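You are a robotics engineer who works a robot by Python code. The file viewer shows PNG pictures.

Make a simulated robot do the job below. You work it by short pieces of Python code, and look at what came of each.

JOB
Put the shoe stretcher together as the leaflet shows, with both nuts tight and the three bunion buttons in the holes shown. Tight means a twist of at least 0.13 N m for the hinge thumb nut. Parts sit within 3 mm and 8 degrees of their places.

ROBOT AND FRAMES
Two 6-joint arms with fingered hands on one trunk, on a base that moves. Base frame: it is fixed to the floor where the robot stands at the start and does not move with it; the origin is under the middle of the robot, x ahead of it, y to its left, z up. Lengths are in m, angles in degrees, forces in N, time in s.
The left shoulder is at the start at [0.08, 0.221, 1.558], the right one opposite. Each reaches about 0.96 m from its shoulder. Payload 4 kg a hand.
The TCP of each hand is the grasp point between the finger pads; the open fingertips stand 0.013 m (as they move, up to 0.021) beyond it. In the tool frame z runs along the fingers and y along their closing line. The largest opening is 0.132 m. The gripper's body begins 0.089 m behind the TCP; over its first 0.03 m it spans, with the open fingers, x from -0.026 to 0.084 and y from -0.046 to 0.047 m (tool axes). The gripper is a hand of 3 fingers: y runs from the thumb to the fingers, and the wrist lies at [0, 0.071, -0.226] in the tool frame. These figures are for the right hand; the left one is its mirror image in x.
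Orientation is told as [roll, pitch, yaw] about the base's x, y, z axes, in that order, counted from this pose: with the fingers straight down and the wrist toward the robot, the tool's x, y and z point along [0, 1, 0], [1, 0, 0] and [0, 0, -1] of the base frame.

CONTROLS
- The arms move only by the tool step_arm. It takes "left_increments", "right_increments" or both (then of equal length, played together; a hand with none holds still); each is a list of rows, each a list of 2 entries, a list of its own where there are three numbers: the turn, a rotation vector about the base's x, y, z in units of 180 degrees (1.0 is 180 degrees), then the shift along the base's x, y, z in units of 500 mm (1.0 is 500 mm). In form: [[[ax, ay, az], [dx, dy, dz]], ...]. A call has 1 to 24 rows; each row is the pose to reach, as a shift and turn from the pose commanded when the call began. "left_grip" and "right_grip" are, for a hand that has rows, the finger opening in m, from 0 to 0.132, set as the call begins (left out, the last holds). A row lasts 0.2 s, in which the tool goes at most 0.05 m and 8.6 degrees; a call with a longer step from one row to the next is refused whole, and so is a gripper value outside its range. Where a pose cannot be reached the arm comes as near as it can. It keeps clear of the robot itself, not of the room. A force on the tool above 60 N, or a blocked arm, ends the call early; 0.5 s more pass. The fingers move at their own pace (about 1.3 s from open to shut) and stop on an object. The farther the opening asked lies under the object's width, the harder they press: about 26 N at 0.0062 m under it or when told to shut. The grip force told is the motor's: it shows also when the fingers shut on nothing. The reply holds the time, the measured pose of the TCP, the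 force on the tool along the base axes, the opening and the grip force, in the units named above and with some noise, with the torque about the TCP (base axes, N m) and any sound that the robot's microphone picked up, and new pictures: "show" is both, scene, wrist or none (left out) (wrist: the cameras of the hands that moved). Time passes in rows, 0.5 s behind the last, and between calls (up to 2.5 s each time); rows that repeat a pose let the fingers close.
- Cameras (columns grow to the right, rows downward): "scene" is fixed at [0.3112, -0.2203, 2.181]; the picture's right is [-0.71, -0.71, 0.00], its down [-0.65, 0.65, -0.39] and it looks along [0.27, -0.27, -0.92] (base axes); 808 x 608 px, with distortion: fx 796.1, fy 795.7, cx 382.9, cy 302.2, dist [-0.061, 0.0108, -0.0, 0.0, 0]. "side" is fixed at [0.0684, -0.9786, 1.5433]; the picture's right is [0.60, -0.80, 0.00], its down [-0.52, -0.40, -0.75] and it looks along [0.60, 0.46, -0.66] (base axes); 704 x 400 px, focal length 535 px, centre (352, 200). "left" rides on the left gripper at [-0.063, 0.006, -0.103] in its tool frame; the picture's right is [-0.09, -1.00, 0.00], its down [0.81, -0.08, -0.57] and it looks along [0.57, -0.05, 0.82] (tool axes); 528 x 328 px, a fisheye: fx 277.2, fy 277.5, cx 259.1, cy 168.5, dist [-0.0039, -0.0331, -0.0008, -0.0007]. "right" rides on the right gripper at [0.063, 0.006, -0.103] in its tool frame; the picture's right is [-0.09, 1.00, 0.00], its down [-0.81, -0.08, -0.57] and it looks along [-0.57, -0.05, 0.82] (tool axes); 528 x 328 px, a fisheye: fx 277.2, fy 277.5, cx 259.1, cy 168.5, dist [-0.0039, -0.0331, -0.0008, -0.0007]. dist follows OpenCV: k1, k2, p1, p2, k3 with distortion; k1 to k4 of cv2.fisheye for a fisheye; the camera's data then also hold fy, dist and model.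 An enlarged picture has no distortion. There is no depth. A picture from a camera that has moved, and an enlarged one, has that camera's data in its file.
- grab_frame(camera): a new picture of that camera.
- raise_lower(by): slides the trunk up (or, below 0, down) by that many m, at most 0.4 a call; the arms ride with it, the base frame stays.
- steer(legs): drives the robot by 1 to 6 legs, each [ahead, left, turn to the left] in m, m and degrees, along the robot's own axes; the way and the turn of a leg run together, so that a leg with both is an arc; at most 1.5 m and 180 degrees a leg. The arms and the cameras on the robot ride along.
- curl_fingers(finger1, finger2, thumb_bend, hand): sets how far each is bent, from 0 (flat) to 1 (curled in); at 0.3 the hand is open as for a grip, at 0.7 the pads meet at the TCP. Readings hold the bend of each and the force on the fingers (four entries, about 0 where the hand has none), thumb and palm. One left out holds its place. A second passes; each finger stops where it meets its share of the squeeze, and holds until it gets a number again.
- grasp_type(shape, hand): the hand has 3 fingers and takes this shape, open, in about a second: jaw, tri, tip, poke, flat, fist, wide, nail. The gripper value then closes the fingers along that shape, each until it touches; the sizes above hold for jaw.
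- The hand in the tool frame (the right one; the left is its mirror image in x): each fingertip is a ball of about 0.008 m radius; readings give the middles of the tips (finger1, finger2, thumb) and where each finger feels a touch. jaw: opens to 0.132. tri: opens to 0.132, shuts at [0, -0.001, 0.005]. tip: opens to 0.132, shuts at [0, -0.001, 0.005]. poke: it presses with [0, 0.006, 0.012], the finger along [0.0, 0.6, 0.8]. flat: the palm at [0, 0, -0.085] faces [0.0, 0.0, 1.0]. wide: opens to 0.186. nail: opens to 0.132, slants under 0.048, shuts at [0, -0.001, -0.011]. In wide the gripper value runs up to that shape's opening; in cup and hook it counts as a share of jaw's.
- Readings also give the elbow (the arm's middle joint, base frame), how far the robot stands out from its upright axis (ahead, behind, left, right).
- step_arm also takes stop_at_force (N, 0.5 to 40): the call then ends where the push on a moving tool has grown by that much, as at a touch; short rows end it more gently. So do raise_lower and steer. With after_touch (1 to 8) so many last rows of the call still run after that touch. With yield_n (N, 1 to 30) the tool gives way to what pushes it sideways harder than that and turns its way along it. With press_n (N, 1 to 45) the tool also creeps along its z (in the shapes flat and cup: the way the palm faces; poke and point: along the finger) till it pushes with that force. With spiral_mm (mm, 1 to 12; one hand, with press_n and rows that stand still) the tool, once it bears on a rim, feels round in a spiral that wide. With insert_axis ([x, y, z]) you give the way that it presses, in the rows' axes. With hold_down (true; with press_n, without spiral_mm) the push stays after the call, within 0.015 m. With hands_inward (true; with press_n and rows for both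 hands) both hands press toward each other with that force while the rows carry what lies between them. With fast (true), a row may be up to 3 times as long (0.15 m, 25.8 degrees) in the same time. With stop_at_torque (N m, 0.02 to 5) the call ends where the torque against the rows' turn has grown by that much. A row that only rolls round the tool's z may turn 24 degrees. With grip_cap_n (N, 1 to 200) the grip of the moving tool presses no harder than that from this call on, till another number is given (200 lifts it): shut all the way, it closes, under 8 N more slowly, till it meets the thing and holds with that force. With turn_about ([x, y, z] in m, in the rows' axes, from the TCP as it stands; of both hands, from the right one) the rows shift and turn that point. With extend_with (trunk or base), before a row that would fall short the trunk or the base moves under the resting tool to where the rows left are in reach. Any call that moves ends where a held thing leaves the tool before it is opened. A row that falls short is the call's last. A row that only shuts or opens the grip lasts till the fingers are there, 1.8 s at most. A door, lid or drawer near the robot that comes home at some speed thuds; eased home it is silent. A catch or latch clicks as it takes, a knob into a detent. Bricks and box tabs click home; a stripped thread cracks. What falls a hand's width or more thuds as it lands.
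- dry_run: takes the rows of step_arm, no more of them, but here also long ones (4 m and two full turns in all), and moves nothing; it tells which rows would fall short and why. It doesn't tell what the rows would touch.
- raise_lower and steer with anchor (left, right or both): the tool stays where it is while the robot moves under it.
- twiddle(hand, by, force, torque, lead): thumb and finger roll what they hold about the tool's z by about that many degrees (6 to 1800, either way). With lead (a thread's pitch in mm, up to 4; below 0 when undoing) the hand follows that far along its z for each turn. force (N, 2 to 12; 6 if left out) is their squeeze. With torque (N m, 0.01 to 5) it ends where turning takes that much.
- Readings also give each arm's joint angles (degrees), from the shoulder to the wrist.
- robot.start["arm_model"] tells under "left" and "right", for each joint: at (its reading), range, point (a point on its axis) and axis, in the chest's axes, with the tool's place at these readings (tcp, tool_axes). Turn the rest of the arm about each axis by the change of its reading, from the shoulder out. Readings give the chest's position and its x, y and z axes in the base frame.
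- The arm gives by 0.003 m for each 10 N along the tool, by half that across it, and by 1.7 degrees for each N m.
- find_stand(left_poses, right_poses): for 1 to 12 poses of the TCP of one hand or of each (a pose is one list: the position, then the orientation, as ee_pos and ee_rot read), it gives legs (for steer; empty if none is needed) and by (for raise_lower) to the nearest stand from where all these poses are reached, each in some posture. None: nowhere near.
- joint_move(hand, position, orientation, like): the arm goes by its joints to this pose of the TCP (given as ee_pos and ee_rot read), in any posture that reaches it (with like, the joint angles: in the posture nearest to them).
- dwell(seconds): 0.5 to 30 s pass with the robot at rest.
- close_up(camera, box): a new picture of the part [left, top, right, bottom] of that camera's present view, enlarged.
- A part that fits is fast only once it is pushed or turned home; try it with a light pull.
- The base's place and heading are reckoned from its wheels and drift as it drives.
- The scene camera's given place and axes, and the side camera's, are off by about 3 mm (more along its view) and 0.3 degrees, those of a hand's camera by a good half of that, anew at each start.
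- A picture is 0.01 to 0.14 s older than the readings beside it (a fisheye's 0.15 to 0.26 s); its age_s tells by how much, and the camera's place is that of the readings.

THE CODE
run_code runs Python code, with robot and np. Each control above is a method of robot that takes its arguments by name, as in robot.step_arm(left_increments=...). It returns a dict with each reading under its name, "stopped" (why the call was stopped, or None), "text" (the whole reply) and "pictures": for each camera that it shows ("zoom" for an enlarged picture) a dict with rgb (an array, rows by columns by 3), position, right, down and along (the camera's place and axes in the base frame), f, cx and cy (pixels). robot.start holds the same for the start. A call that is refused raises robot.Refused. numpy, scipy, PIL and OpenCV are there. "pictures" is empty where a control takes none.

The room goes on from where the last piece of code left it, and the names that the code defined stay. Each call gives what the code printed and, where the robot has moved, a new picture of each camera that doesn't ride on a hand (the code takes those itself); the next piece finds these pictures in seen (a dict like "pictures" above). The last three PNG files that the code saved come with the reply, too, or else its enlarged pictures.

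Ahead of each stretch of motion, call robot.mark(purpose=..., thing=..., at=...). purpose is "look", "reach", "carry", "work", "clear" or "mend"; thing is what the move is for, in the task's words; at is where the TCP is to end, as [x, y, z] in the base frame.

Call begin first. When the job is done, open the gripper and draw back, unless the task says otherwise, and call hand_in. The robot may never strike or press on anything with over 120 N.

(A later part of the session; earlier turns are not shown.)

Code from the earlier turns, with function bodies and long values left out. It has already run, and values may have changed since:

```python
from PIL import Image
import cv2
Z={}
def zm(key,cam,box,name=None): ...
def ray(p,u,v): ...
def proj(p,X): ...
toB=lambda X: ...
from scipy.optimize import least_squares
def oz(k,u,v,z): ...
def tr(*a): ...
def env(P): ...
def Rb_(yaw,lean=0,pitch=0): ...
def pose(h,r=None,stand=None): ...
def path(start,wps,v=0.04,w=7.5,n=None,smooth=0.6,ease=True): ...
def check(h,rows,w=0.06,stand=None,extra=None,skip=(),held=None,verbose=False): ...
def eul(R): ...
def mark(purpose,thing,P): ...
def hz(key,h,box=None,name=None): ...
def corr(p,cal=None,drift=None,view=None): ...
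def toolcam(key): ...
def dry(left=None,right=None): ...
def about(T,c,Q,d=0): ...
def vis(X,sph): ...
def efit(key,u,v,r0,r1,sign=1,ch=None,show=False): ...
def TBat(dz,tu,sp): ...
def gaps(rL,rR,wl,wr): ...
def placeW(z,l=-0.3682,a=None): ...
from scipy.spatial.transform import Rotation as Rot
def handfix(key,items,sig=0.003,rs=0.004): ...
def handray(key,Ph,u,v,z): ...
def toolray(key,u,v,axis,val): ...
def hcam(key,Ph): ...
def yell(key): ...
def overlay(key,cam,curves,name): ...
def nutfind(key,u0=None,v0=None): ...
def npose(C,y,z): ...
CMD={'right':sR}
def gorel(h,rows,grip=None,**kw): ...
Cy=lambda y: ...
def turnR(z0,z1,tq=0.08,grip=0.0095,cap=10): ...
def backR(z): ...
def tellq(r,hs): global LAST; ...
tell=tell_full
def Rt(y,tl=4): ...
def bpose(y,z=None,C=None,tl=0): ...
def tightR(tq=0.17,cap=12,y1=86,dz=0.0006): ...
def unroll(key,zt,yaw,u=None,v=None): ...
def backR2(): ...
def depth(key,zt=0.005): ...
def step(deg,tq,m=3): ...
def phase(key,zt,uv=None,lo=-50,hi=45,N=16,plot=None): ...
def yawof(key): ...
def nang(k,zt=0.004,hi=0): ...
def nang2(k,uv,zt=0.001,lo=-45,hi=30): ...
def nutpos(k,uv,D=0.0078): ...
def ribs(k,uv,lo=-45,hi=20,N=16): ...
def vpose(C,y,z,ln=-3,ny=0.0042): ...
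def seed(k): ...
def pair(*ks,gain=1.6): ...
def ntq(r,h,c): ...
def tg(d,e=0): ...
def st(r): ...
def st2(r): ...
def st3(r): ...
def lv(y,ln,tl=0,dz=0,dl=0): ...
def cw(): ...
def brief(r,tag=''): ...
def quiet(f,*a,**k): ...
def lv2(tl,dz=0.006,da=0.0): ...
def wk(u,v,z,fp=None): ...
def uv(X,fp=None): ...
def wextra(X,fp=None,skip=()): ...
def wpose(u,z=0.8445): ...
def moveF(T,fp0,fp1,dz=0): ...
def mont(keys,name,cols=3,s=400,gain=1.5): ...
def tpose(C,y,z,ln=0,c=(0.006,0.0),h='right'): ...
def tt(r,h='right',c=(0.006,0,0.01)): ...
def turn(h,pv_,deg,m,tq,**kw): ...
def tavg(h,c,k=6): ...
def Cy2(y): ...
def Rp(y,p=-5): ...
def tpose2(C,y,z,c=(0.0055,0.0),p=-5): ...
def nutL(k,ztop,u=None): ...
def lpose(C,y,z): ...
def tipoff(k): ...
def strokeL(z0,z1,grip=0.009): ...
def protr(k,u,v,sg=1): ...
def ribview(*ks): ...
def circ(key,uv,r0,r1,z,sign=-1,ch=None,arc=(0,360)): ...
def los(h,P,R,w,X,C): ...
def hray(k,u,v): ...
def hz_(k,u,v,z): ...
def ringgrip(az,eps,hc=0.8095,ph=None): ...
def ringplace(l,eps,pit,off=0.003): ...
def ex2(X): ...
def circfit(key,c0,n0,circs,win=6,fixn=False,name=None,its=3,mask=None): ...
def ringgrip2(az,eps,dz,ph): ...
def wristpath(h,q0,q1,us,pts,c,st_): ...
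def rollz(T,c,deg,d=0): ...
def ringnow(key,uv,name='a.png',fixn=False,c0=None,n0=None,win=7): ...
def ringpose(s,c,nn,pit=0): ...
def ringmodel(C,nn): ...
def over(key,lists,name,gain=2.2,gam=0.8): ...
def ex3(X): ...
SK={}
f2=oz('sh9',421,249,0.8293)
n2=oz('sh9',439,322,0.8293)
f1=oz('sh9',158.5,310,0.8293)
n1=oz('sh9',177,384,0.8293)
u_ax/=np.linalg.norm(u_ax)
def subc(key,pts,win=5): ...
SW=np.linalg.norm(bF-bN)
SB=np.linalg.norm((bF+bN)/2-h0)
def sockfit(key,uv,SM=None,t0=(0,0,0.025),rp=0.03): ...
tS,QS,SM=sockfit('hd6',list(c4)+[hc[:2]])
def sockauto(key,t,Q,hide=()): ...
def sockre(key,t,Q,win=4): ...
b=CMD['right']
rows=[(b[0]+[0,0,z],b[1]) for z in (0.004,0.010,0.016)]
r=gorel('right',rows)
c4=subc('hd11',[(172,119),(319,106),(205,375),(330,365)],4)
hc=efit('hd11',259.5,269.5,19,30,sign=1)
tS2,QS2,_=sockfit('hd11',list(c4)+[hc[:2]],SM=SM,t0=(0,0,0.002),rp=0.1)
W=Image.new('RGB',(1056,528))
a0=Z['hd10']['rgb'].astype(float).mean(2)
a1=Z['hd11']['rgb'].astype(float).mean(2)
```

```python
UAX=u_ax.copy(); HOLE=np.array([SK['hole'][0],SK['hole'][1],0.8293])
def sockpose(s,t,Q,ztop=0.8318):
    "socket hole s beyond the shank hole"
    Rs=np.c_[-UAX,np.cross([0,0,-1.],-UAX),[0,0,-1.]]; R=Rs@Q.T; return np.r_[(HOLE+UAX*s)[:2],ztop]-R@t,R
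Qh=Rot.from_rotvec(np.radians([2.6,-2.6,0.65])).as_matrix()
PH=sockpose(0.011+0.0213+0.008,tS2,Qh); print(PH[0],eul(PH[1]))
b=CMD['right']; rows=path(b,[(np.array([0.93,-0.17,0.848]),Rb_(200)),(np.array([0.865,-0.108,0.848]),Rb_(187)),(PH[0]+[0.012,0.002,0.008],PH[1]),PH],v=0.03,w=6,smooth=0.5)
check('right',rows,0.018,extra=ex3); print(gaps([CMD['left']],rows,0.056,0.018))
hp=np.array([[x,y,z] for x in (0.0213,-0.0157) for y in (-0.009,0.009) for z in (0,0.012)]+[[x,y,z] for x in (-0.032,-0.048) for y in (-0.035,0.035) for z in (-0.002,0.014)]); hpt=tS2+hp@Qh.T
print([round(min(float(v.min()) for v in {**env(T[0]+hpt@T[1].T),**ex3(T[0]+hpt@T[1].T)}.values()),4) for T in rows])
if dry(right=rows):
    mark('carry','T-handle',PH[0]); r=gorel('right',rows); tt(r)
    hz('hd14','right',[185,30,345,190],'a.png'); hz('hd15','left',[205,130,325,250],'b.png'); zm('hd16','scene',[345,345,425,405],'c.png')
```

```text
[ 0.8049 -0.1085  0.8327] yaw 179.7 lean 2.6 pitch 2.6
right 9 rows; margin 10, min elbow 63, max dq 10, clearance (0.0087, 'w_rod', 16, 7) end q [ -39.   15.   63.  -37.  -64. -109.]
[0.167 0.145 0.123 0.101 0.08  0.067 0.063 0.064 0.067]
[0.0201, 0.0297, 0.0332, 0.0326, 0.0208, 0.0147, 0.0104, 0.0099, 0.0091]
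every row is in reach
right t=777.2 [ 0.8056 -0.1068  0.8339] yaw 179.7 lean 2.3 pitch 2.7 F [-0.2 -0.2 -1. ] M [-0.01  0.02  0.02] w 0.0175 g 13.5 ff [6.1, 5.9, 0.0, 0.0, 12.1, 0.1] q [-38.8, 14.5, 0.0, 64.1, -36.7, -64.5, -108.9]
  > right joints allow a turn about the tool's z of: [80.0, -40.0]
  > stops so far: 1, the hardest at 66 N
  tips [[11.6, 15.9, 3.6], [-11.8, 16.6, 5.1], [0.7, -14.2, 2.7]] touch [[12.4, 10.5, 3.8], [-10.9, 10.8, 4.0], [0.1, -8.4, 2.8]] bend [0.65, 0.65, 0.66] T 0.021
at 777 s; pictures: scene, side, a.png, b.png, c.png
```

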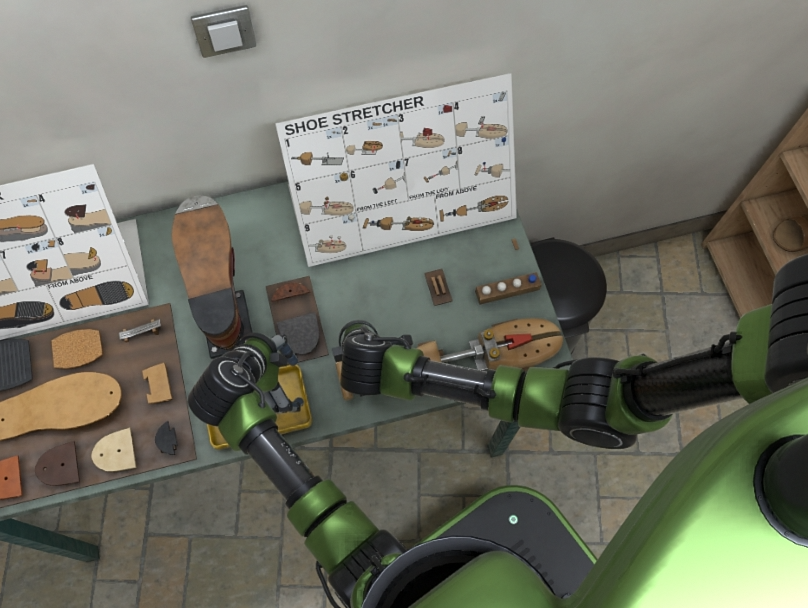

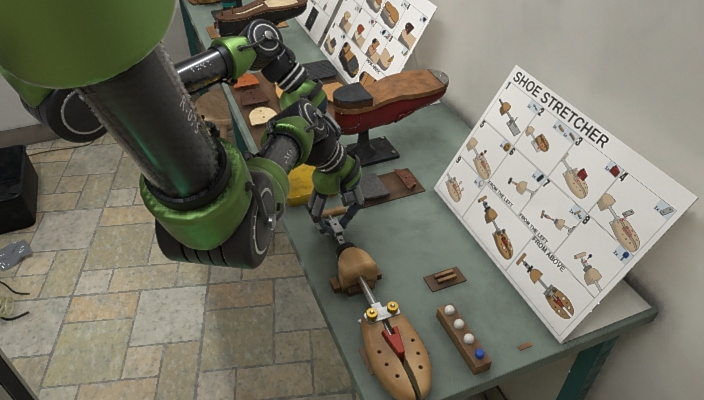

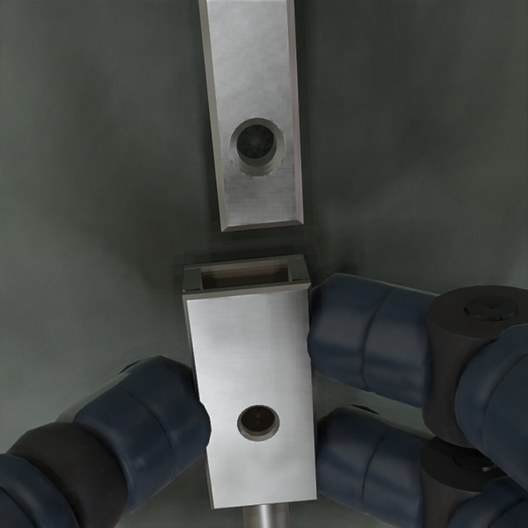

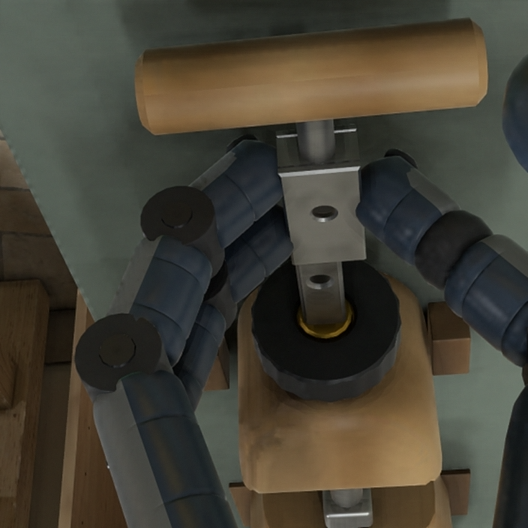

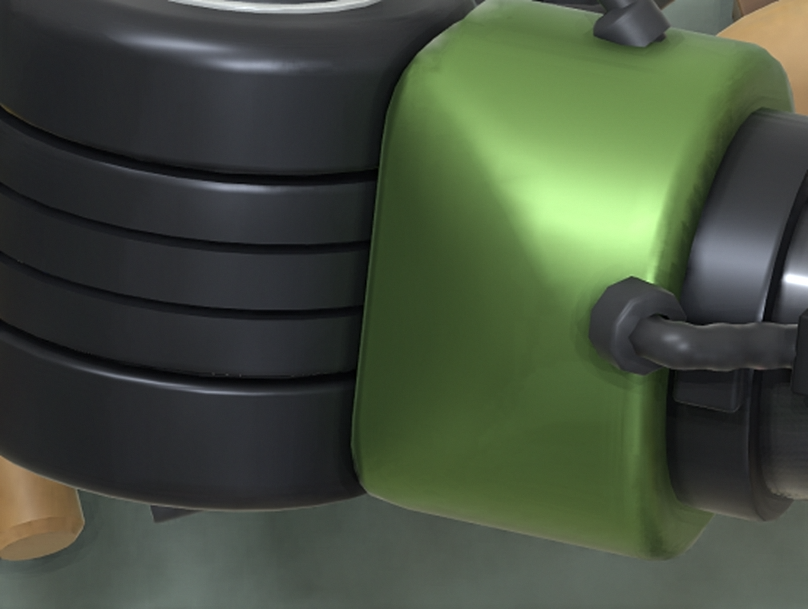

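```python
hz('k1','right',[205,65,325,185],'a.png'); hz('k2','left',[245,150,310,215],'b.png'); zm('k3','side',[318,214,362,246],'c.png')
```

```text
at 777 s; pictures: a.png, b.png, c.png
```

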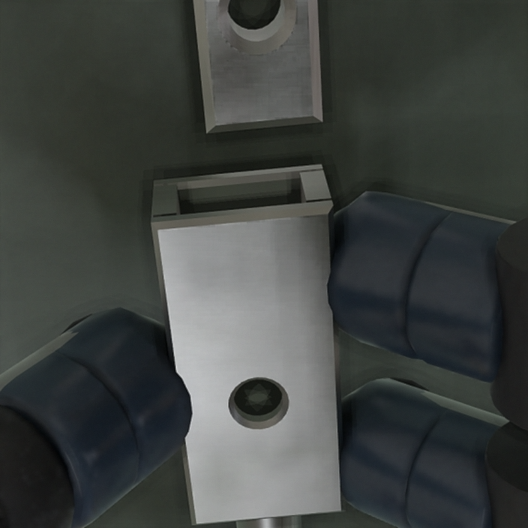

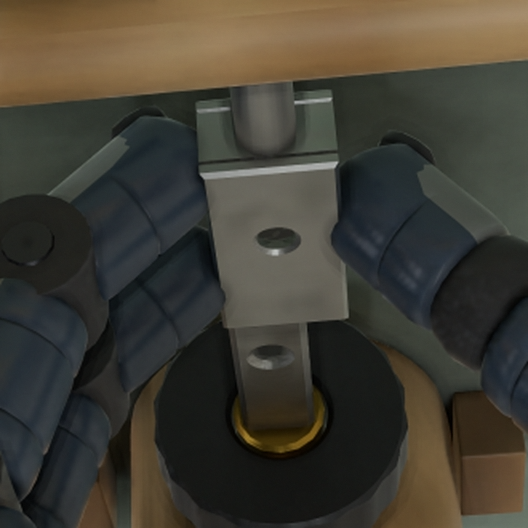

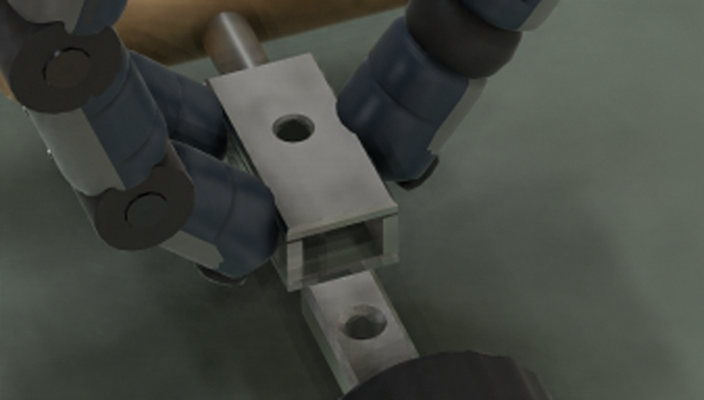

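```python
def bcam(key):
    c=corr(Z[key]); q=dict(c); q['position']=toB(c['position'])
    for k_ in ('right','down','along'): q[k_]=toB(c[k_])
    return q
SOCK={'mT':(SM,-SW/2,0),'mF':(SM,SW/2,0),'bT':(-SB,-SW/2,0),'bF':(-SB,SW/2,0),'h':(0,0,0)}
SHK={'hole':HOLE,'far':np.r_[f1[:2],0.8293],'near':np.r_[n1[:2],0.8293],'bfar':np.r_[f2[:2],0.8293],'bnear':np.r_[n2[:2],0.8293]}
Rs0=np.c_[-UAX,np.cross([0,0,-1.],-UAX),[0,0,-1.]]
def relfit(obs,groups,s0=0.04):
    "obs: key-> dict name->(u,v); groups: key->camera group"
    gs=sorted(set(groups.values())); cams={k:bcam(k) for k in obs}
    def f(x,show=False):
        Q=Rot.from_rotvec(x[3:6]).as_matrix()@Rs0; t=HOLE+UAX*s0+[0,0,0.0025]+x[:3]; out=[]
        for k,o in obs.items():
            j=6+6*gs.index(groups[k]); dt,dr=x[j:j+3],x[j+3:j+6]; X=np.array([t+Q@np.array(SOCK[nm]) if nm in SOCK else SHK[nm] for nm in o]); X=HOLE+(X-HOLE)@Rot.from_rotvec(dr).as_matrix().T+dt
            e=proj(cams[k],X)-np.array(list(o.values()),float); out.append(e.ravel()/1.0)
            if show: print(k,{nm:e_.round(1).tolist() for nm,e_ in zip(o,e)})
        for i,g in enumerate(gs): j=6+6*i; out+= [x[j:j+3]/(0.002 if g in('left','right') else 0.0002),x[j+3:j+6]/(0.008 if g in('left','right') else 0.002)]
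        return np.concatenate(out)
    s=least_squares(f,np.zeros(6+6*len(gs)),x_scale=[1e-3]*3+[1e-2]*3+([1e-3]*3+[1e-2]*3)*len(gs),loss='soft_l1'); f(s.x,True); x=s.x
    Q=Rot.from_rotvec(x[3:6]).as_matrix()@Rs0; t=HOLE+UAX*s0+[0,0,0.0025]+x[:3]; mouth=t+Q@np.array([0.0213,0,0.006]); rel=mouth-(HOLE-[0,0,0.0035]); e1=np.cross(UAX,[0,0,1.])
    print('hole',t.round(4),'rot deg (a,l,z)',np.degrees(x[3:6]).round(2),'mouth centre: lateral %.2f along %.2f up %.2f'%(rel@e1*1000,rel@UAX*1000,rel[2]*1000),'cam shifts',[(g,(x[6+6*i:9+6*i]*1000).round(1)) for i,g in enumerate(gs)]); return t,Q,mouth
obs={'k1':{'mT':(159,230),'mF':(328,214),'bT':(196,523),'bF':(340,511),'h':(258.5,403),'far':(214,124),'near':(312,116)},
 'hd14':{'hole':(257,147),'far':(226,225),'near':(296,220),'h':(258,423)},
 'k2':{'bF':(204,178),'bT':(335,167),'mF':(226,328),'mT':(346,318),'h':(278.5,241),'hole':(269.5,357),'bnear':(247,431),'bfar':(305,428)},
 'k3':{'bF':(209,78),'bT':(311,54),'mF':(288,231),'mT':(393,204),'h':(293.5,128),'hole':(363.5,322),'near':(310,288),'far':(367,271)}}
tW,QW,mW=relfit(obs,{'k1':'right','hd14':'right','k2':'left','k3':'side'})
c4=subc('k1',[(159,230),(328,214),(196,523),(340,511)],3); sockfit('k1',list(c4)+[(258.5,403)],SM=SM,t0=(0,0,0.002),rp=0.1);
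```

```text
k1 {'mT': [-3.4, -0.8], 'mF': [0.1, -0.5], 'bT': [-0.8, -0.1], 'bF': [1.6, -0.3], 'h': [-0.4, 0.5], 'far': [0.7, 0.9], 'near': [0.3, -0.3]}
hd14 {'hole': [-0.6, 0.7], 'far': [1.1, 1.0], 'near': [0.1, -0.5], 'h': [-0.2, -0.0]}
k2 {'bF': [0.3, 0.7], 'bT': [2.2, -0.2], 'mF': [-0.3, -0.2], 'mT': [-1.1, -0.2], 'h': [-1.4, -0.7], 'hole': [-0.7, 2.1], 'bnear': [0.5, -0.2], 'bfar': [1.4, -0.2]}
k3 {'bF': [-1.5, 0.7], 'bT': [0.0, -0.8], 'mF': [-0.7, -1.7], 'mT': [0.1, -1.5], 'h': [-0.3, 0.5], 'hole': [-0.3, 1.2], 'near': [0.7, -0.5], 'far': [3.7, 0.4]}
hole [ 0.8056 -0.1075  0.8336] rot deg (a,l,z) [-1.    1.34  0.09] mouth centre: lateral 2.98 along 17.81 up 2.23 cam shifts [('left', array([-0.4, -0.3,  0.2])), ('right', array([-1.8,  0.8, -0.6])), ('side', array([ 0. , -0.2, -0.2]))]
k1 hole in tool [-1.98  2.29  0.69] rot [ 2.51 -2.45  0.55] mouth 20.60 res 0.41
at 777 s; pictures: none, as the robot has not moved
```

```python
for h_ in (0.0005,0.002,0.010,0.0115,0.012,0.013): print(h_,[proj(bcam('k3'),(tW+QW@np.array([0.0213,y,h_]))[None])[0].round(1) for y in (0.009,0.0065,-0.0065,-0.009)])
im=np.clip(Z['k3']['rgb'][180:320,260:430]*2.0,0,255).astype(np.uint8); im=cv2.resize(im,None,fx=5,fy=5,interpolation=cv2.INTER_CUBIC)
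for h_,y,col in [(0.0005,0.009,(255,0,0)),(0.0115,0.009,(255,0,0)),(0.002,0.0065,(0,255,0)),(0.010,0.0065,(0,255,0))]:
    for sg in (1,-1):
        p=(proj(bcam('k3'),(tW+QW@np.array([0.0213,y*sg,h_]))[None])[0]+[0.2,0.8]-[260,180]+0.5)*5; cv2.circle(im,(int(p[0]),int(p[1])),3,col,-1)
Image.fromarray(im).save('a.png')
```

```text
0.0005 [array([284.4, 232.3]), array([300. , 228.3]), array([380.6, 207.8]), array([396. , 203.8])]
0.002 [array([284.5, 239.5]), array([300.1, 235.6]), array([380.6, 215. ]), array([396. , 211.1])]
0.01 [array([284.9, 278. ]), array([300.4, 274. ]), array([380.5, 253.5]), array([395.8, 249.5])]
0.0115 [array([285. , 285.2]), array([300.4, 281.2]), array([380.5, 260.6]), array([395.8, 256.7])]
0.012 [array([285. , 287.6]), array([300.4, 283.6]), array([380.5, 263. ]), array([395.8, 259.1])]
0.013 [array([285. , 292.4]), array([300.5, 288.4]), array([380.4, 267.8]), array([395.7, 263.8])]
at 777 s; pictures: a.png
```

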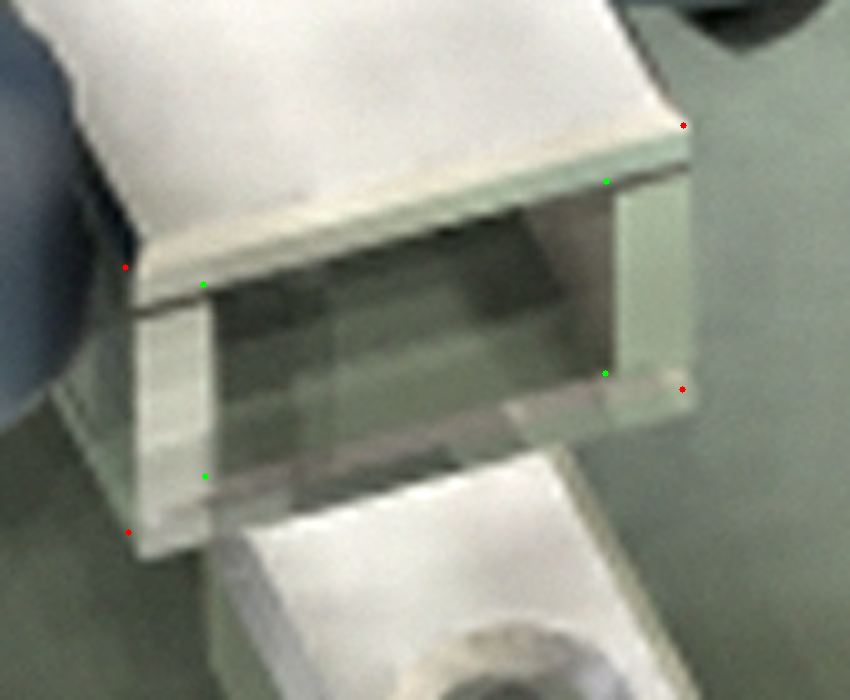

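```python
b=CMD['right']; P,R=pose('right'); mt=tS2+Qh@np.array([0.0213,0,0.006]); mc=b[0]+b[1]@mt; E1=np.cross(UAX,[0,0,1.])
def corrpose(u,adv): return about(b,mc,Rot.from_rotvec(np.radians([1.0,-1.3,0])*u).as_matrix(),(-E1*0.00298-np.array([0,0,0.0021]))*u-UAX*adv)
rows=[corrpose(0.6,0.0015),corrpose(1,0.004)]
mark('carry','T-handle',rows[-1][0]-UAX*0.035); r=gorel('right',rows,stop_at_force=3)
hz('k4','right',[205,50,335,180],'a.png'); hz('k5','left',[245,150,310,215],'b.png'); zm('k6','side',[318,214,362,246],'c.png')
```

```text
right t=778.2 [ 0.8016 -0.1109  0.8319] yaw 179.7 lean 1.7 pitch 1.5 F [ 0.1 -0.5 -1.1] M [-0.02 -0.01  0.  ] w 0.0175 g 14.1 ff [6.1, 5.8, 0.0, 0.0, 12.0, 0.0] q [-39.3, 12.7, 0.0, 65.9, -38.0, -63.9, -107.5]
  > right joints allow a turn about the tool's z of: [100.0, -40.0]
  > stops so far: 1, the hardest at 66 N
at 778 s; pictures: scene, side, a.png, b.png, c.png
```

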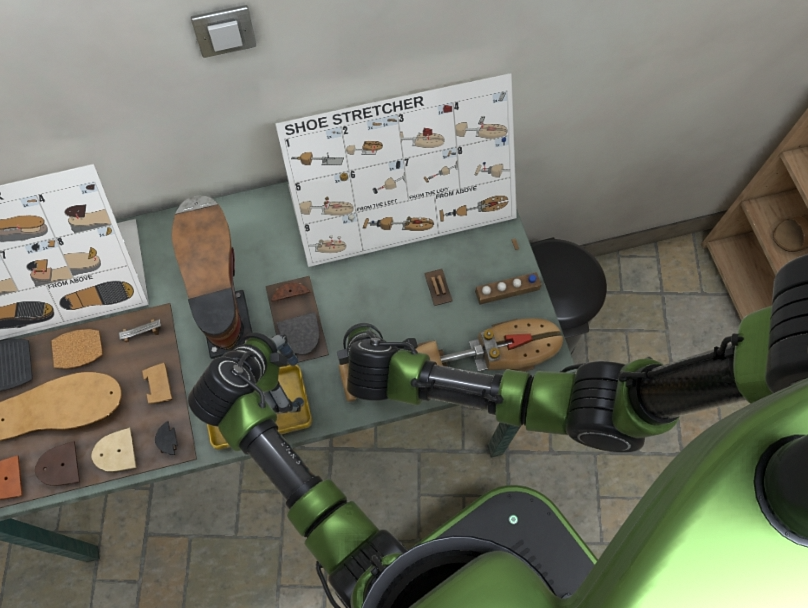

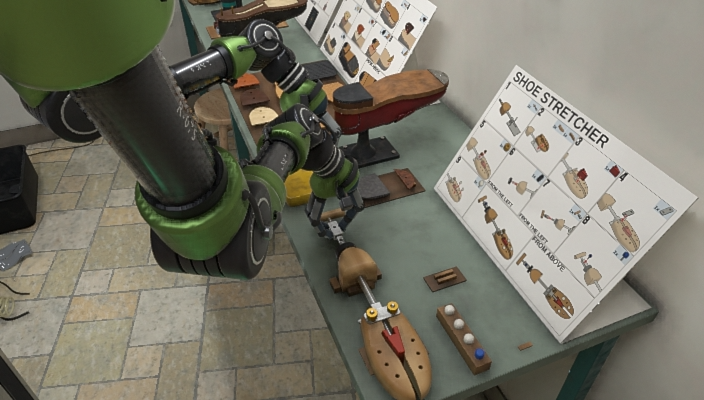

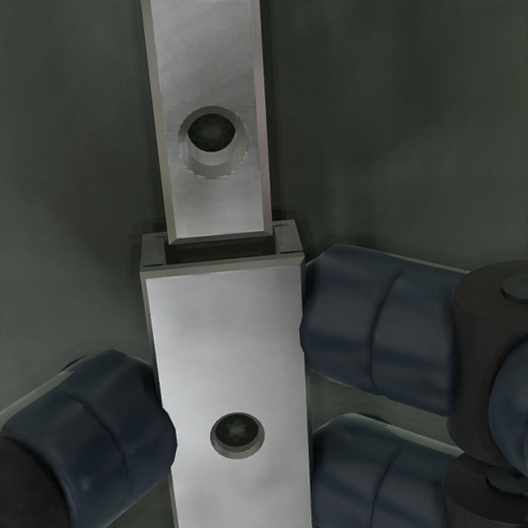

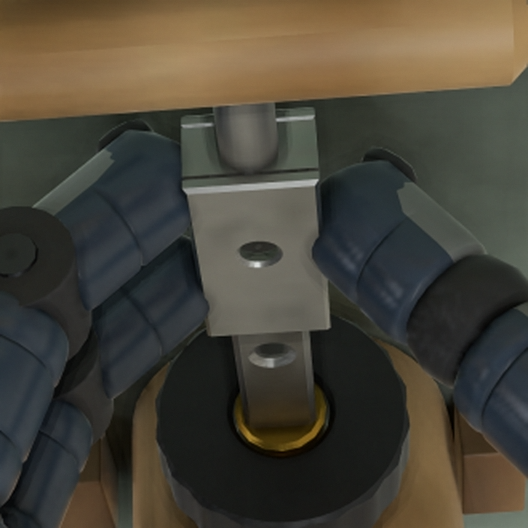

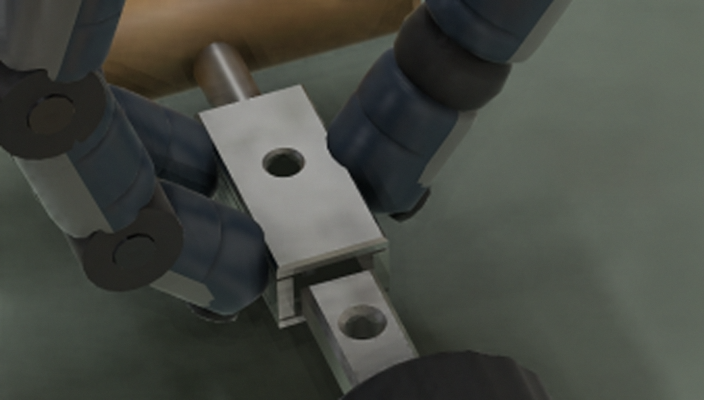

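```python
obs={'k4':{'mT':(147,279),'mF':(299,264),'h':(237.5,435.5),'far':(176,238),'near':(262,230),'hole':(213,142)},
 'k5':{'bF':(189,194),'bT':(315,186),'mF':(212,336),'mT':(328,329),'h':(260.5,254),'hole':(271.5,355),'bnear':(249,428),'bfar':(307,425)},
 'k6':{'bF':(200,112),'bT':(300,85),'mF':(277,268),'mT':(382,237),'h':(283.5,162),'hole':(362.5,322),'near':(309,287),'far':(366,270)}}
tW,QW,mW=relfit(obs,{'k4':'right','k5':'left','k6':'side'},0.035)
```

```text
k4 {'mT': [-2.0, -0.5], 'mF': [1.6, -0.3], 'h': [0.0, -0.3], 'far': [-0.1, -0.2], 'near': [1.0, 0.6], 'hole': [-0.8, 0.8]}
k5 {'bF': [-0.2, 0.3], 'bT': [3.1, -0.3], 'mF': [-1.4, -0.5], 'mT': [-1.1, -0.4], 'h': [-0.3, -0.1], 'hole': [0.1, 2.1], 'bnear': [0.4, -0.0], 'bfar': [1.0, 0.0]}
k6 {'bF': [-3.1, 0.7], 'bT': [0.5, -0.8], 'mF': [1.0, -2.2], 'mT': [1.9, -1.1], 'h': [-0.4, -0.0], 'hole': [-1.4, 0.7], 'near': [-0.4, 0.0], 'far': [2.5, 0.8]}
hole [ 0.8024 -0.1127  0.8323] rot deg (a,l,z) [-0.57 -0.32  0.35] mouth centre: lateral 0.05 along 12.58 up 0.67 cam shifts [('left', array([ 0. , -2. , -1.1])), ('right', array([-2. ,  2. , -0.6])), ('side', array([-0.3, -0. , -0.1]))]
at 778 s; pictures: none, as the robot has not moved
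```

```python
b=CMD['right']; ss=[0.0008,0.0025,0.0045,0.007,0.011,0.015,0.019,0.023,0.027,0.030,0.032,0.0335]
rows=[(b[0]-np.array([0,0,0.0005])-UAX*s,b[1]) for s in ss]
check('right',rows,0.018,extra=ex3,skip=('w_rod',))
r=gorel('right',rows,stop_at_force=3.5); tt(r)
hz('k7','right',[205,50,335,180],'a.png'); hz('k8','left',[245,165,310,230],'b.png'); zm('k9','side',[322,222,366,254],'c.png')
```

```text
right 12 rows; margin 52, min elbow 65, max dq 1, clearance (0.0176, 'table', 28, 0) end q [ -36.    8.   72.  -37.  -63. -111.]
right t=781.0 [ 0.8022 -0.1458  0.8313] yaw 179.8 lean 1.5 pitch 1.5 F [-0.3  0.4 -1.8] M [ 0.02  0.05 -0.04] w 0.0147 g 13.6 ff [5.4, 5.2, 0.0, 0.1, 10.6, 0.0] q [-37.0, 7.6, 0.0, 72.7, -37.0, -63.9, -110.6]
  > right joints allow a turn about the tool's z of: [300.0, -40.0]
  > stops so far: 1, the hardest at 66 N
  tips [[12.6, 13.9, 3.9], [-11.8, 13.8, 4.5], [0.4, -13.6, 2.5]] touch [[11.5, 10.1, 3.6], [-11.7, 10.1, 4.1], [0.0, -8.0, 3.3]] bend [0.67, 0.67, 0.67] T -0.038
at 781 s; pictures: scene, side, a.png, b.png, c.png
```

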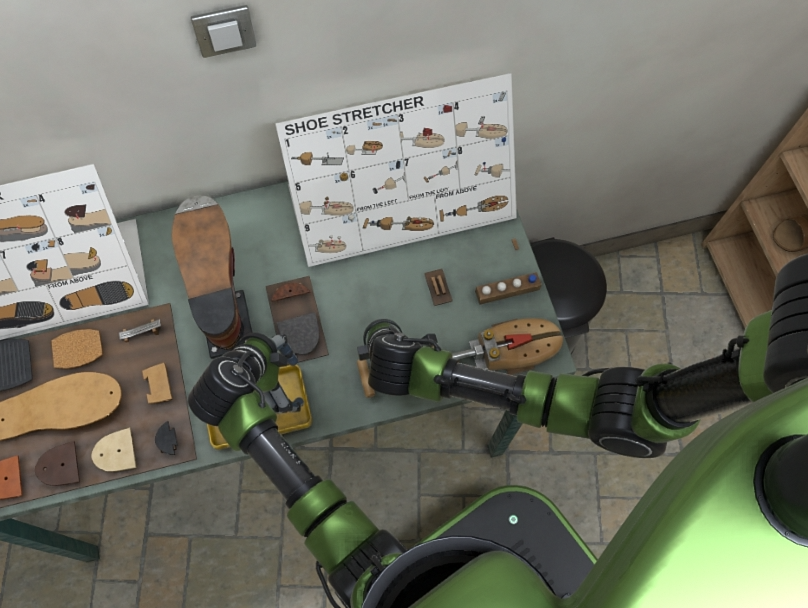

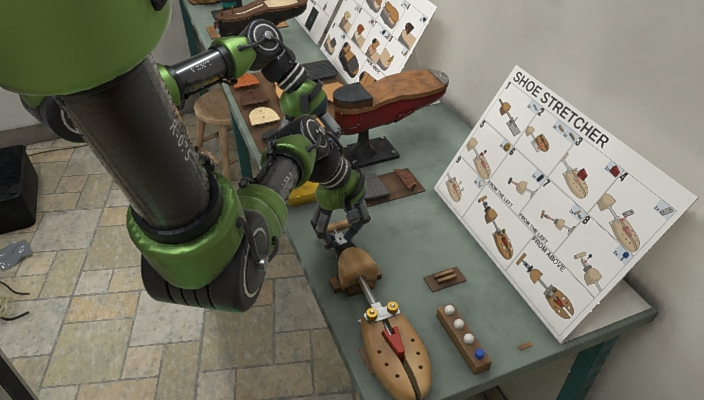

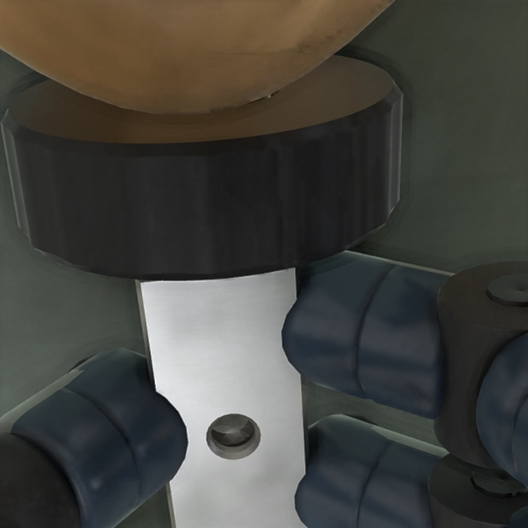

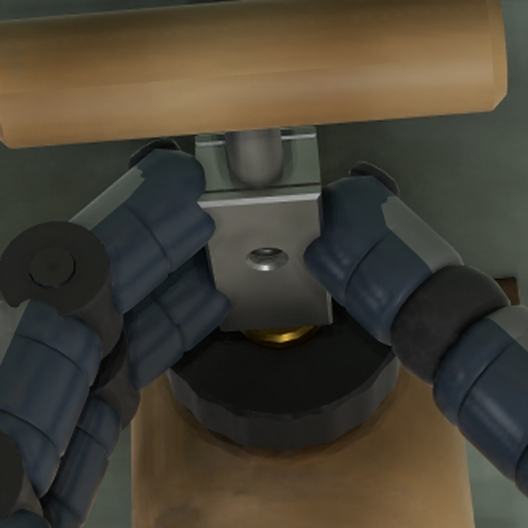

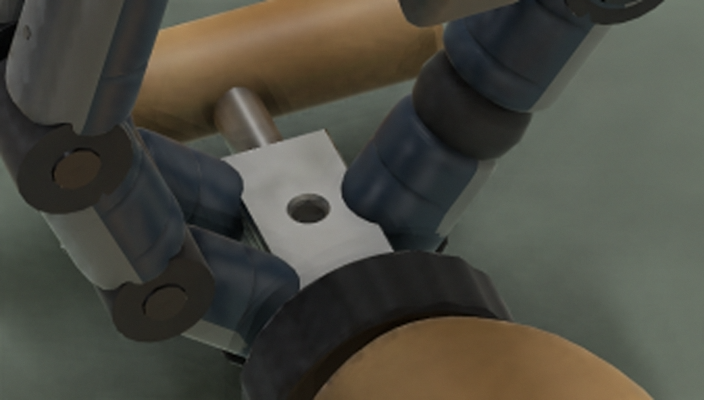

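```python
z=hz('k10','right',[245,140,281,176]); Image.fromarray(np.clip(z['rgb']*1.5,0,255).astype(np.uint8)).save('a.png')
for zz in (0.8313,0.8318): print(oz('k9',308,208,zz))
print(HOLE)
# predicted shank hole circles in the right camera if concentric
c4=subc('k7',[(141,282)],3); hc=efit('k7',233.5,436,20,32,sign=1); print(hc)
cam=toolcam('k10'); o,d=ray(toolcam('k7'),hc[0],hc[1]); th_=o+d*(0.0008-o[2])/d[2]; print(th_)
im=np.clip(z['rgb']*1.5,0,255).astype(np.uint8).copy(); t_=np.radians(np.arange(0,360,10.)); ci=np.c_[np.cos(t_),np.sin(t_),0*t_]
for r_,dz,col in ((0.00323,0,(255,0,0)),(0.00265,0.0006,(255,128,0)),(0.00265,0.002,(255,255,0)),(0.00367,0.0022,(0,255,0)),(0.00265,0.0032,(0,255,255)),(0.00265,0.0092,(0,0,255))):
    for p in proj(cam,th_+(ci*r_+[0,0,dz])@Qh.T): cv2.circle(im,(int(p[0]),int(p[1])),1,col,-1)
Image.fromarray(im).save('b.png')
```

```text
[ 0.8016 -0.1456  0.8313]
[ 0.8015 -0.1461  0.8318]
[ 0.8019 -0.1466  0.8293]
(233.0, 436.2, 45.9, 54.5, 0.12)
[-0.0021  0.0018  0.0008]
at 781 s; pictures: a.png, b.png
```

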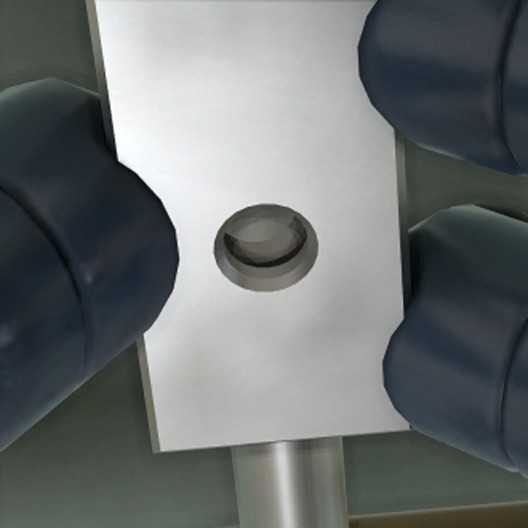

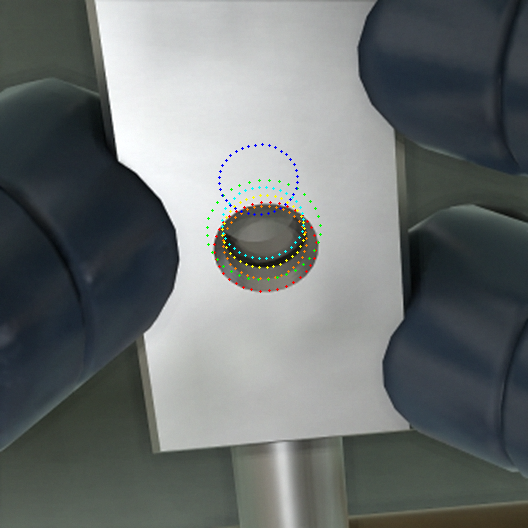

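```python
b=CMD['right']; rows=[(b[0]-np.array([0,0,0.0004])-UAX*0.001,b[1])]
mark('work','T-handle',rows[-1][0]); r=gorel('right',rows,stop_at_force=4); tt(r)
def holeview(key):
    z=hz(key,'right',[245,140,281,176]); cam=toolcam(key); hc=efit(key,266,247,38,60,sign=1); o,d=ray(cam,hc[0],hc[1]); th_=o+d*(0.0008-o[2])/d[2]
    im=cv2.resize(np.clip(z['rgb'][150:330,176:356]*1.8,0,255).astype(np.uint8),None,fx=3,fy=3,interpolation=cv2.INTER_CUBIC); im2=im.copy()
    for r_,dz,col in ((0.00323,0,(255,0,0)),(0.00265,0.002,(255,255,0)),(0.00367,0.0026,(0,255,0)),(0.00265,0.0036,(0,255,255))):
        for p in proj(cam,th_+(ci*r_+[0,0,dz])@Qh.T): cv2.circle(im2,(int((p[0]-176+0.5)*3),int((p[1]-150+0.5)*3)),1,col,-1)
    Image.fromarray(np.hstack([im,im2])).save('a.png'); print(hc,th_)
holeview('k11'); zm('k12','side',[322,222,366,254],'c.png'); hc=efit('k12',308,211,10,26,sign=1); print(hc,oz('k12',hc[0],hc[1],0.8318))
```

```text
right t=781.6 [ 0.8023 -0.1462  0.8311] yaw 179.8 lean 1.5 pitch 1.5 F [-0.3  2.4  0. ] M [ 0.04 -0.   -0.03] w 0.0147 g 14.0 ff [5.6, 5.4, 0.1, 0.0, 10.5, 0.0] q [-37.0, 7.5, 0.0, 72.8, -37.0, -63.8, -110.6]
  > right joints allow a turn about the tool's z of: [300.0, -40.0]
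  > stops so far: 1, the hardest at 66 N
  tips [[12.6, 13.9, 3.9], [-11.8, 13.8, 4.5], [0.4, -13.6, 2.5]] touch [[11.5, 9.7, 3.8], [-10.7, 9.9, 4.0], [-0.6, -7.8, 3.0]] bend [0.67, 0.67, 0.67] T -0.028
(265.8, 248.9, 88.0, 104.4, 0.15) [-0.0023  0.0018  0.0008]
(309.5, 209.3, 30.0, 43.1, 0.16) [ 0.8016 -0.1464  0.8318]
at 782 s; pictures: scene, side, a.png, c.png
```

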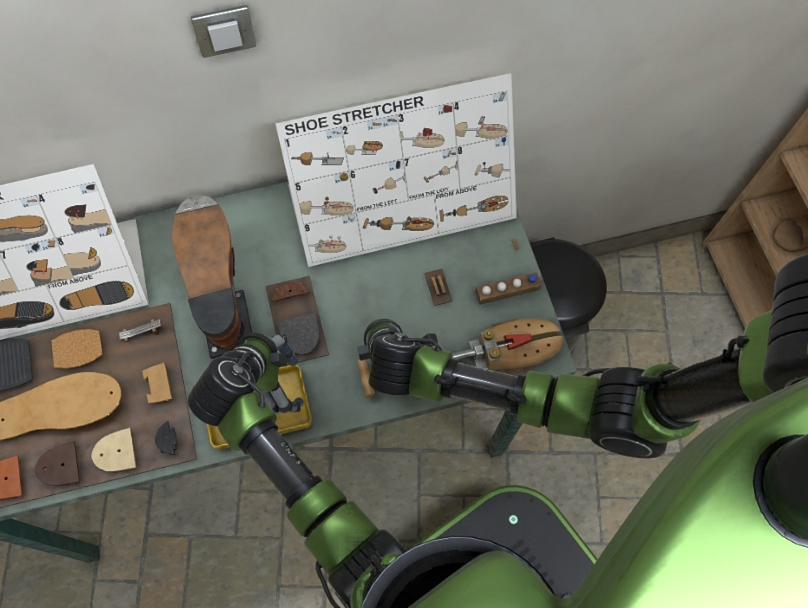

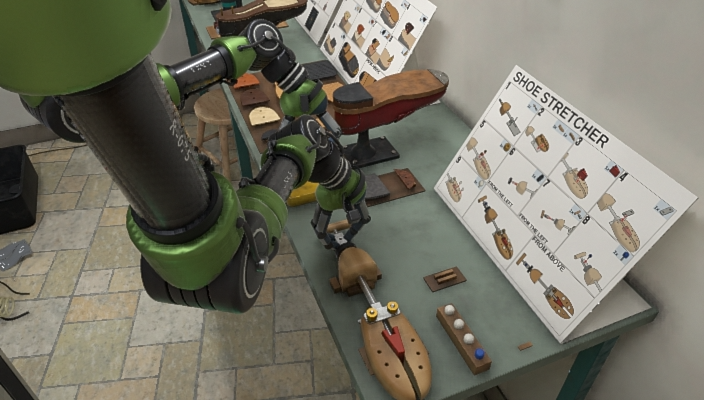

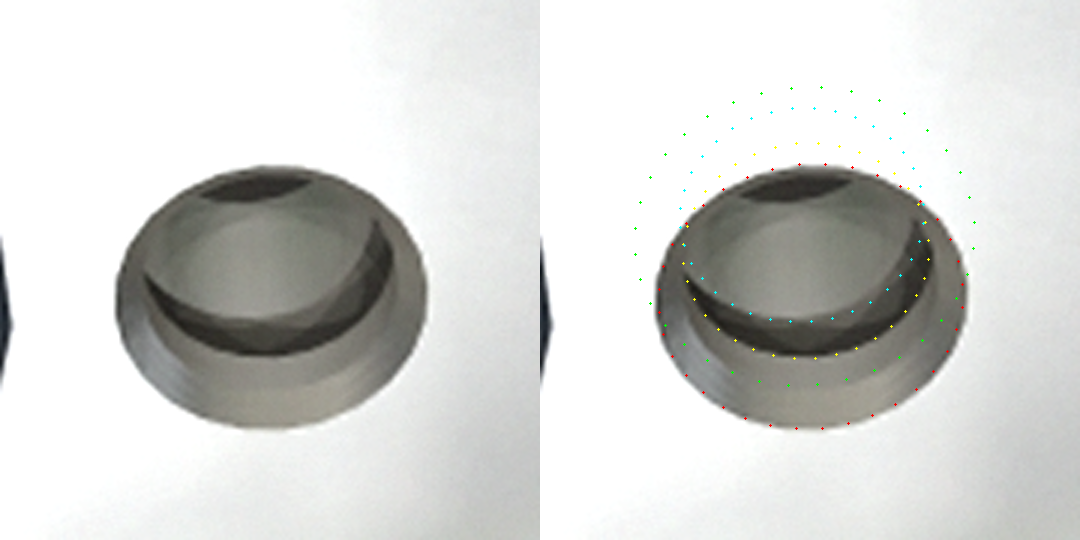

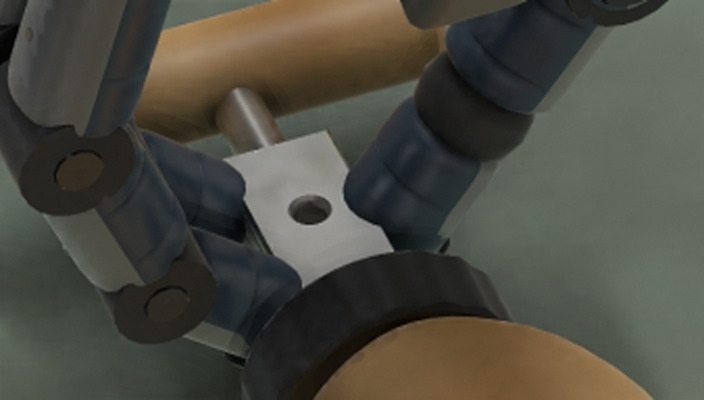

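```python
zm('pn1','scene',[508,266,544,293],'a.png'); zm('pn2','side',[458,330,498,366],'b.png'); zm('lfH','scene',[490,143,512,160],'c.png')
```

```text
at 782 s; pictures: a.png, b.png, c.png
```

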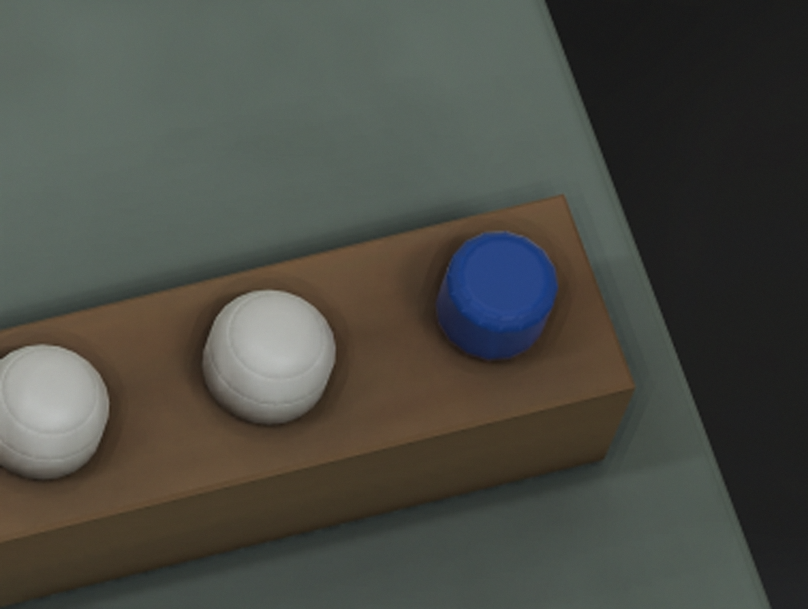

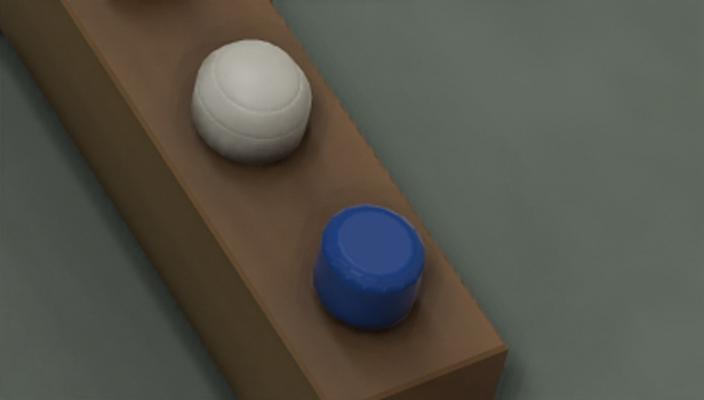

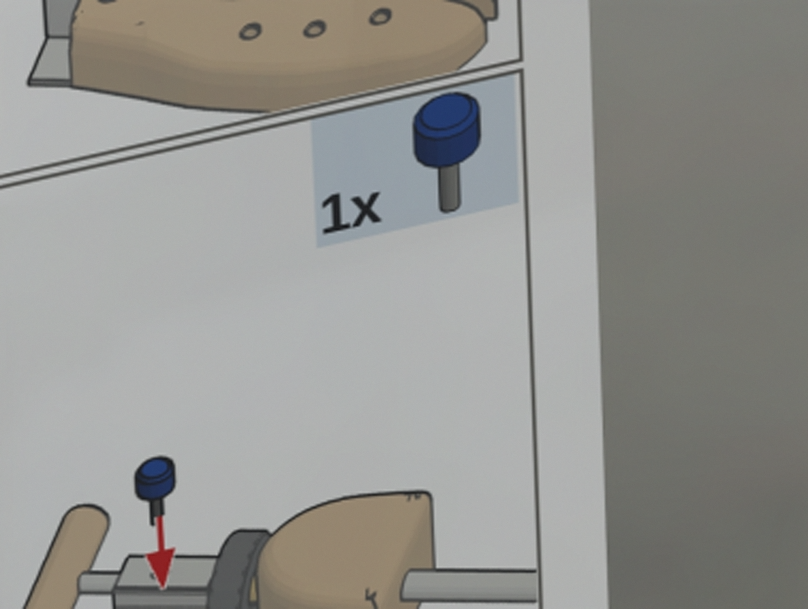

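```python
PT_,e=tr('pn1',503,275,'pn2',373,242); print('pin top',PT_,e); RK,e=tr('pn1',564,196,'pn2',508,347); print('rack',RK,e)
def cyl(C,prof): 
    t_=np.radians(np.arange(0,360,8.)); return [np.c_[C[0]+r_*np.cos(t_),C[1]+r_*np.sin(t_),np.full(len(t_),z_)] for r_,z_ in prof]
zt=PT_[2]; rk=RK[2]
B3,e=tr('pn1',270,333,'pn2',252,80); print('b3',B3,e)
L=cyl(PT_,[(0.005,zt),(0.0065,zt-0.0015),(0.0065,rk)])+cyl(B3,[(0.0052,B3[2]),(0.0075,B3[2]-0.004),(0.0075,rk+0.002)])
over('pn1',L,'a.png',1.5,1); over('pn2',L,'b.png',1.5,1)
```

```text
pin top [ 0.9087 -0.455   0.836 ] [0.16, 0.16]
rack [ 0.9224 -0.4701  0.8238] [0.23, 0.23]
b3 [ 0.909  -0.4248  0.8332] [0.65, 0.65]
at 782 s; pictures: a.png, b.png
```

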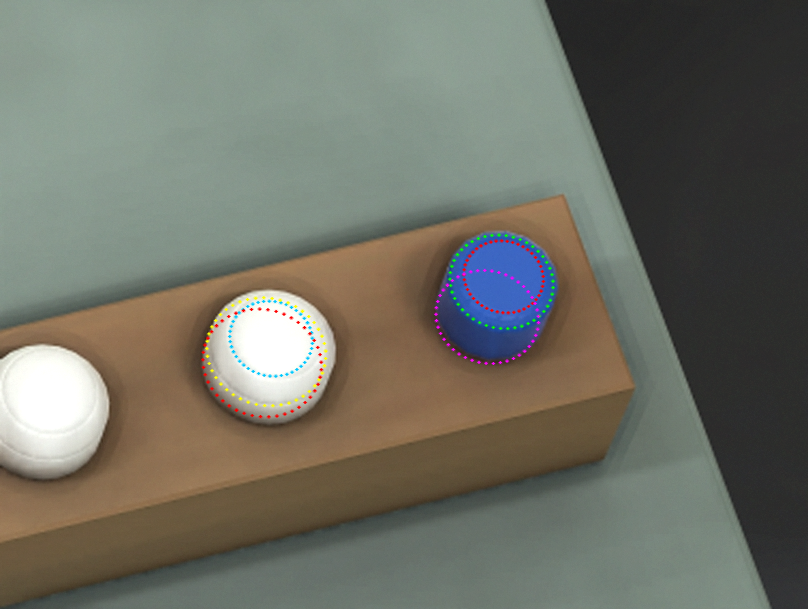

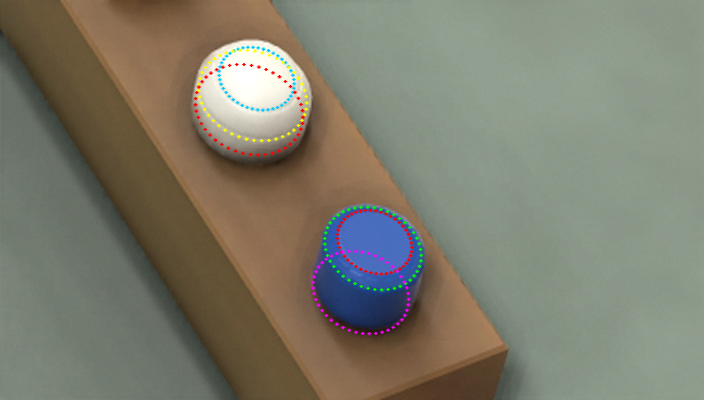

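```python
PINT=np.array([0.9087,-0.455,0.836]); RPIN=Rb_(174)
PREP=(np.r_[PINT[:2],0.852],RPIN)
b=pose('right'); rows=path(b,[(b[0]+[0.002,0.002,0.05],b[1]),(np.array([0.85,-0.26,0.895]),Rb_(178)),(np.array([0.905,-0.43,0.885]),RPIN),PREP],v=0.04,w=7,smooth=0.5)
check('right',rows[:4],0.13,extra=ex3,verbose=True); check('right',rows[4:],0.06,extra=ex3)
if dry(right=rows):
    mark('clear','T-handle',b[0]+[0,0,0.05]); r=robot.grasp_type(shape='nail',hand='right'); tell(r,['right']); tt(r)
    hz('k13','right',[205,50,335,180],'a.png'); zm('k14','side',[312,212,376,258],'b.png')
```

```text
0 [ 0.8033 -0.146   0.8509] [ -36.    7.   76.  -36.  -66. -114.] 49 (0.0361, 'w_heel', 14) [ 0.56 -0.42  1.15]
1 [ 0.8086 -0.1556  0.8776] [ -35.    5.   83.  -34.  -69. -117.] 46 (0.0343, 'w_heel', 16) [ 0.55 -0.43  1.15]
2 [ 0.8205 -0.1852  0.8859] [ -31.    2.   88.  -33.  -68. -121.] 47 (0.0253, 'w_heel', 16) [ 0.54 -0.45  1.15]
3 [ 0.834  -0.2193  0.8901] [ -26.   -1.   92.  -32.  -67. -125.] 47 (0.0223, 'w_heel', 22) [ 0.53 -0.47  1.15]
right 4 rows; margin 46, min elbow 76, max dq 7, clearance (0.0223, 'w_heel', 22, 3) end q [ -26.   -1.   92.  -32.  -67. -125.]
right 8 rows; margin 11, min elbow 92, max dq 6, clearance (0.0166, 'rack', 28, 7) end q [  13.   -7.   92.  -12.  -46. -161.]
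every row is in reach
right t=782.5 [ 0.802  -0.1474  0.8315] yaw 179.8 lean 1.7 pitch 1.4 F [ 0.5  0.6 -0.7] M [ 0.01 -0.01  0.  ] w 0.1315 g 0.0 ff [0.0, 0.2, 0.0, 0.1, 0.1, 0.0] q [-36.9, 7.5, 0.0, 72.7, -37.0, -63.8, -110.6]
  > stops so far: 1, the hardest at 66 N
  tips [[11.8, 68.8, 7.2], [-12.0, 67.8, 7.0], [0.2, -71.6, 6.2]] touch [] bend [0.33, 0.33, 0.27] T -0.003
at 782 s; pictures: scene, side, a.png, b.png
```

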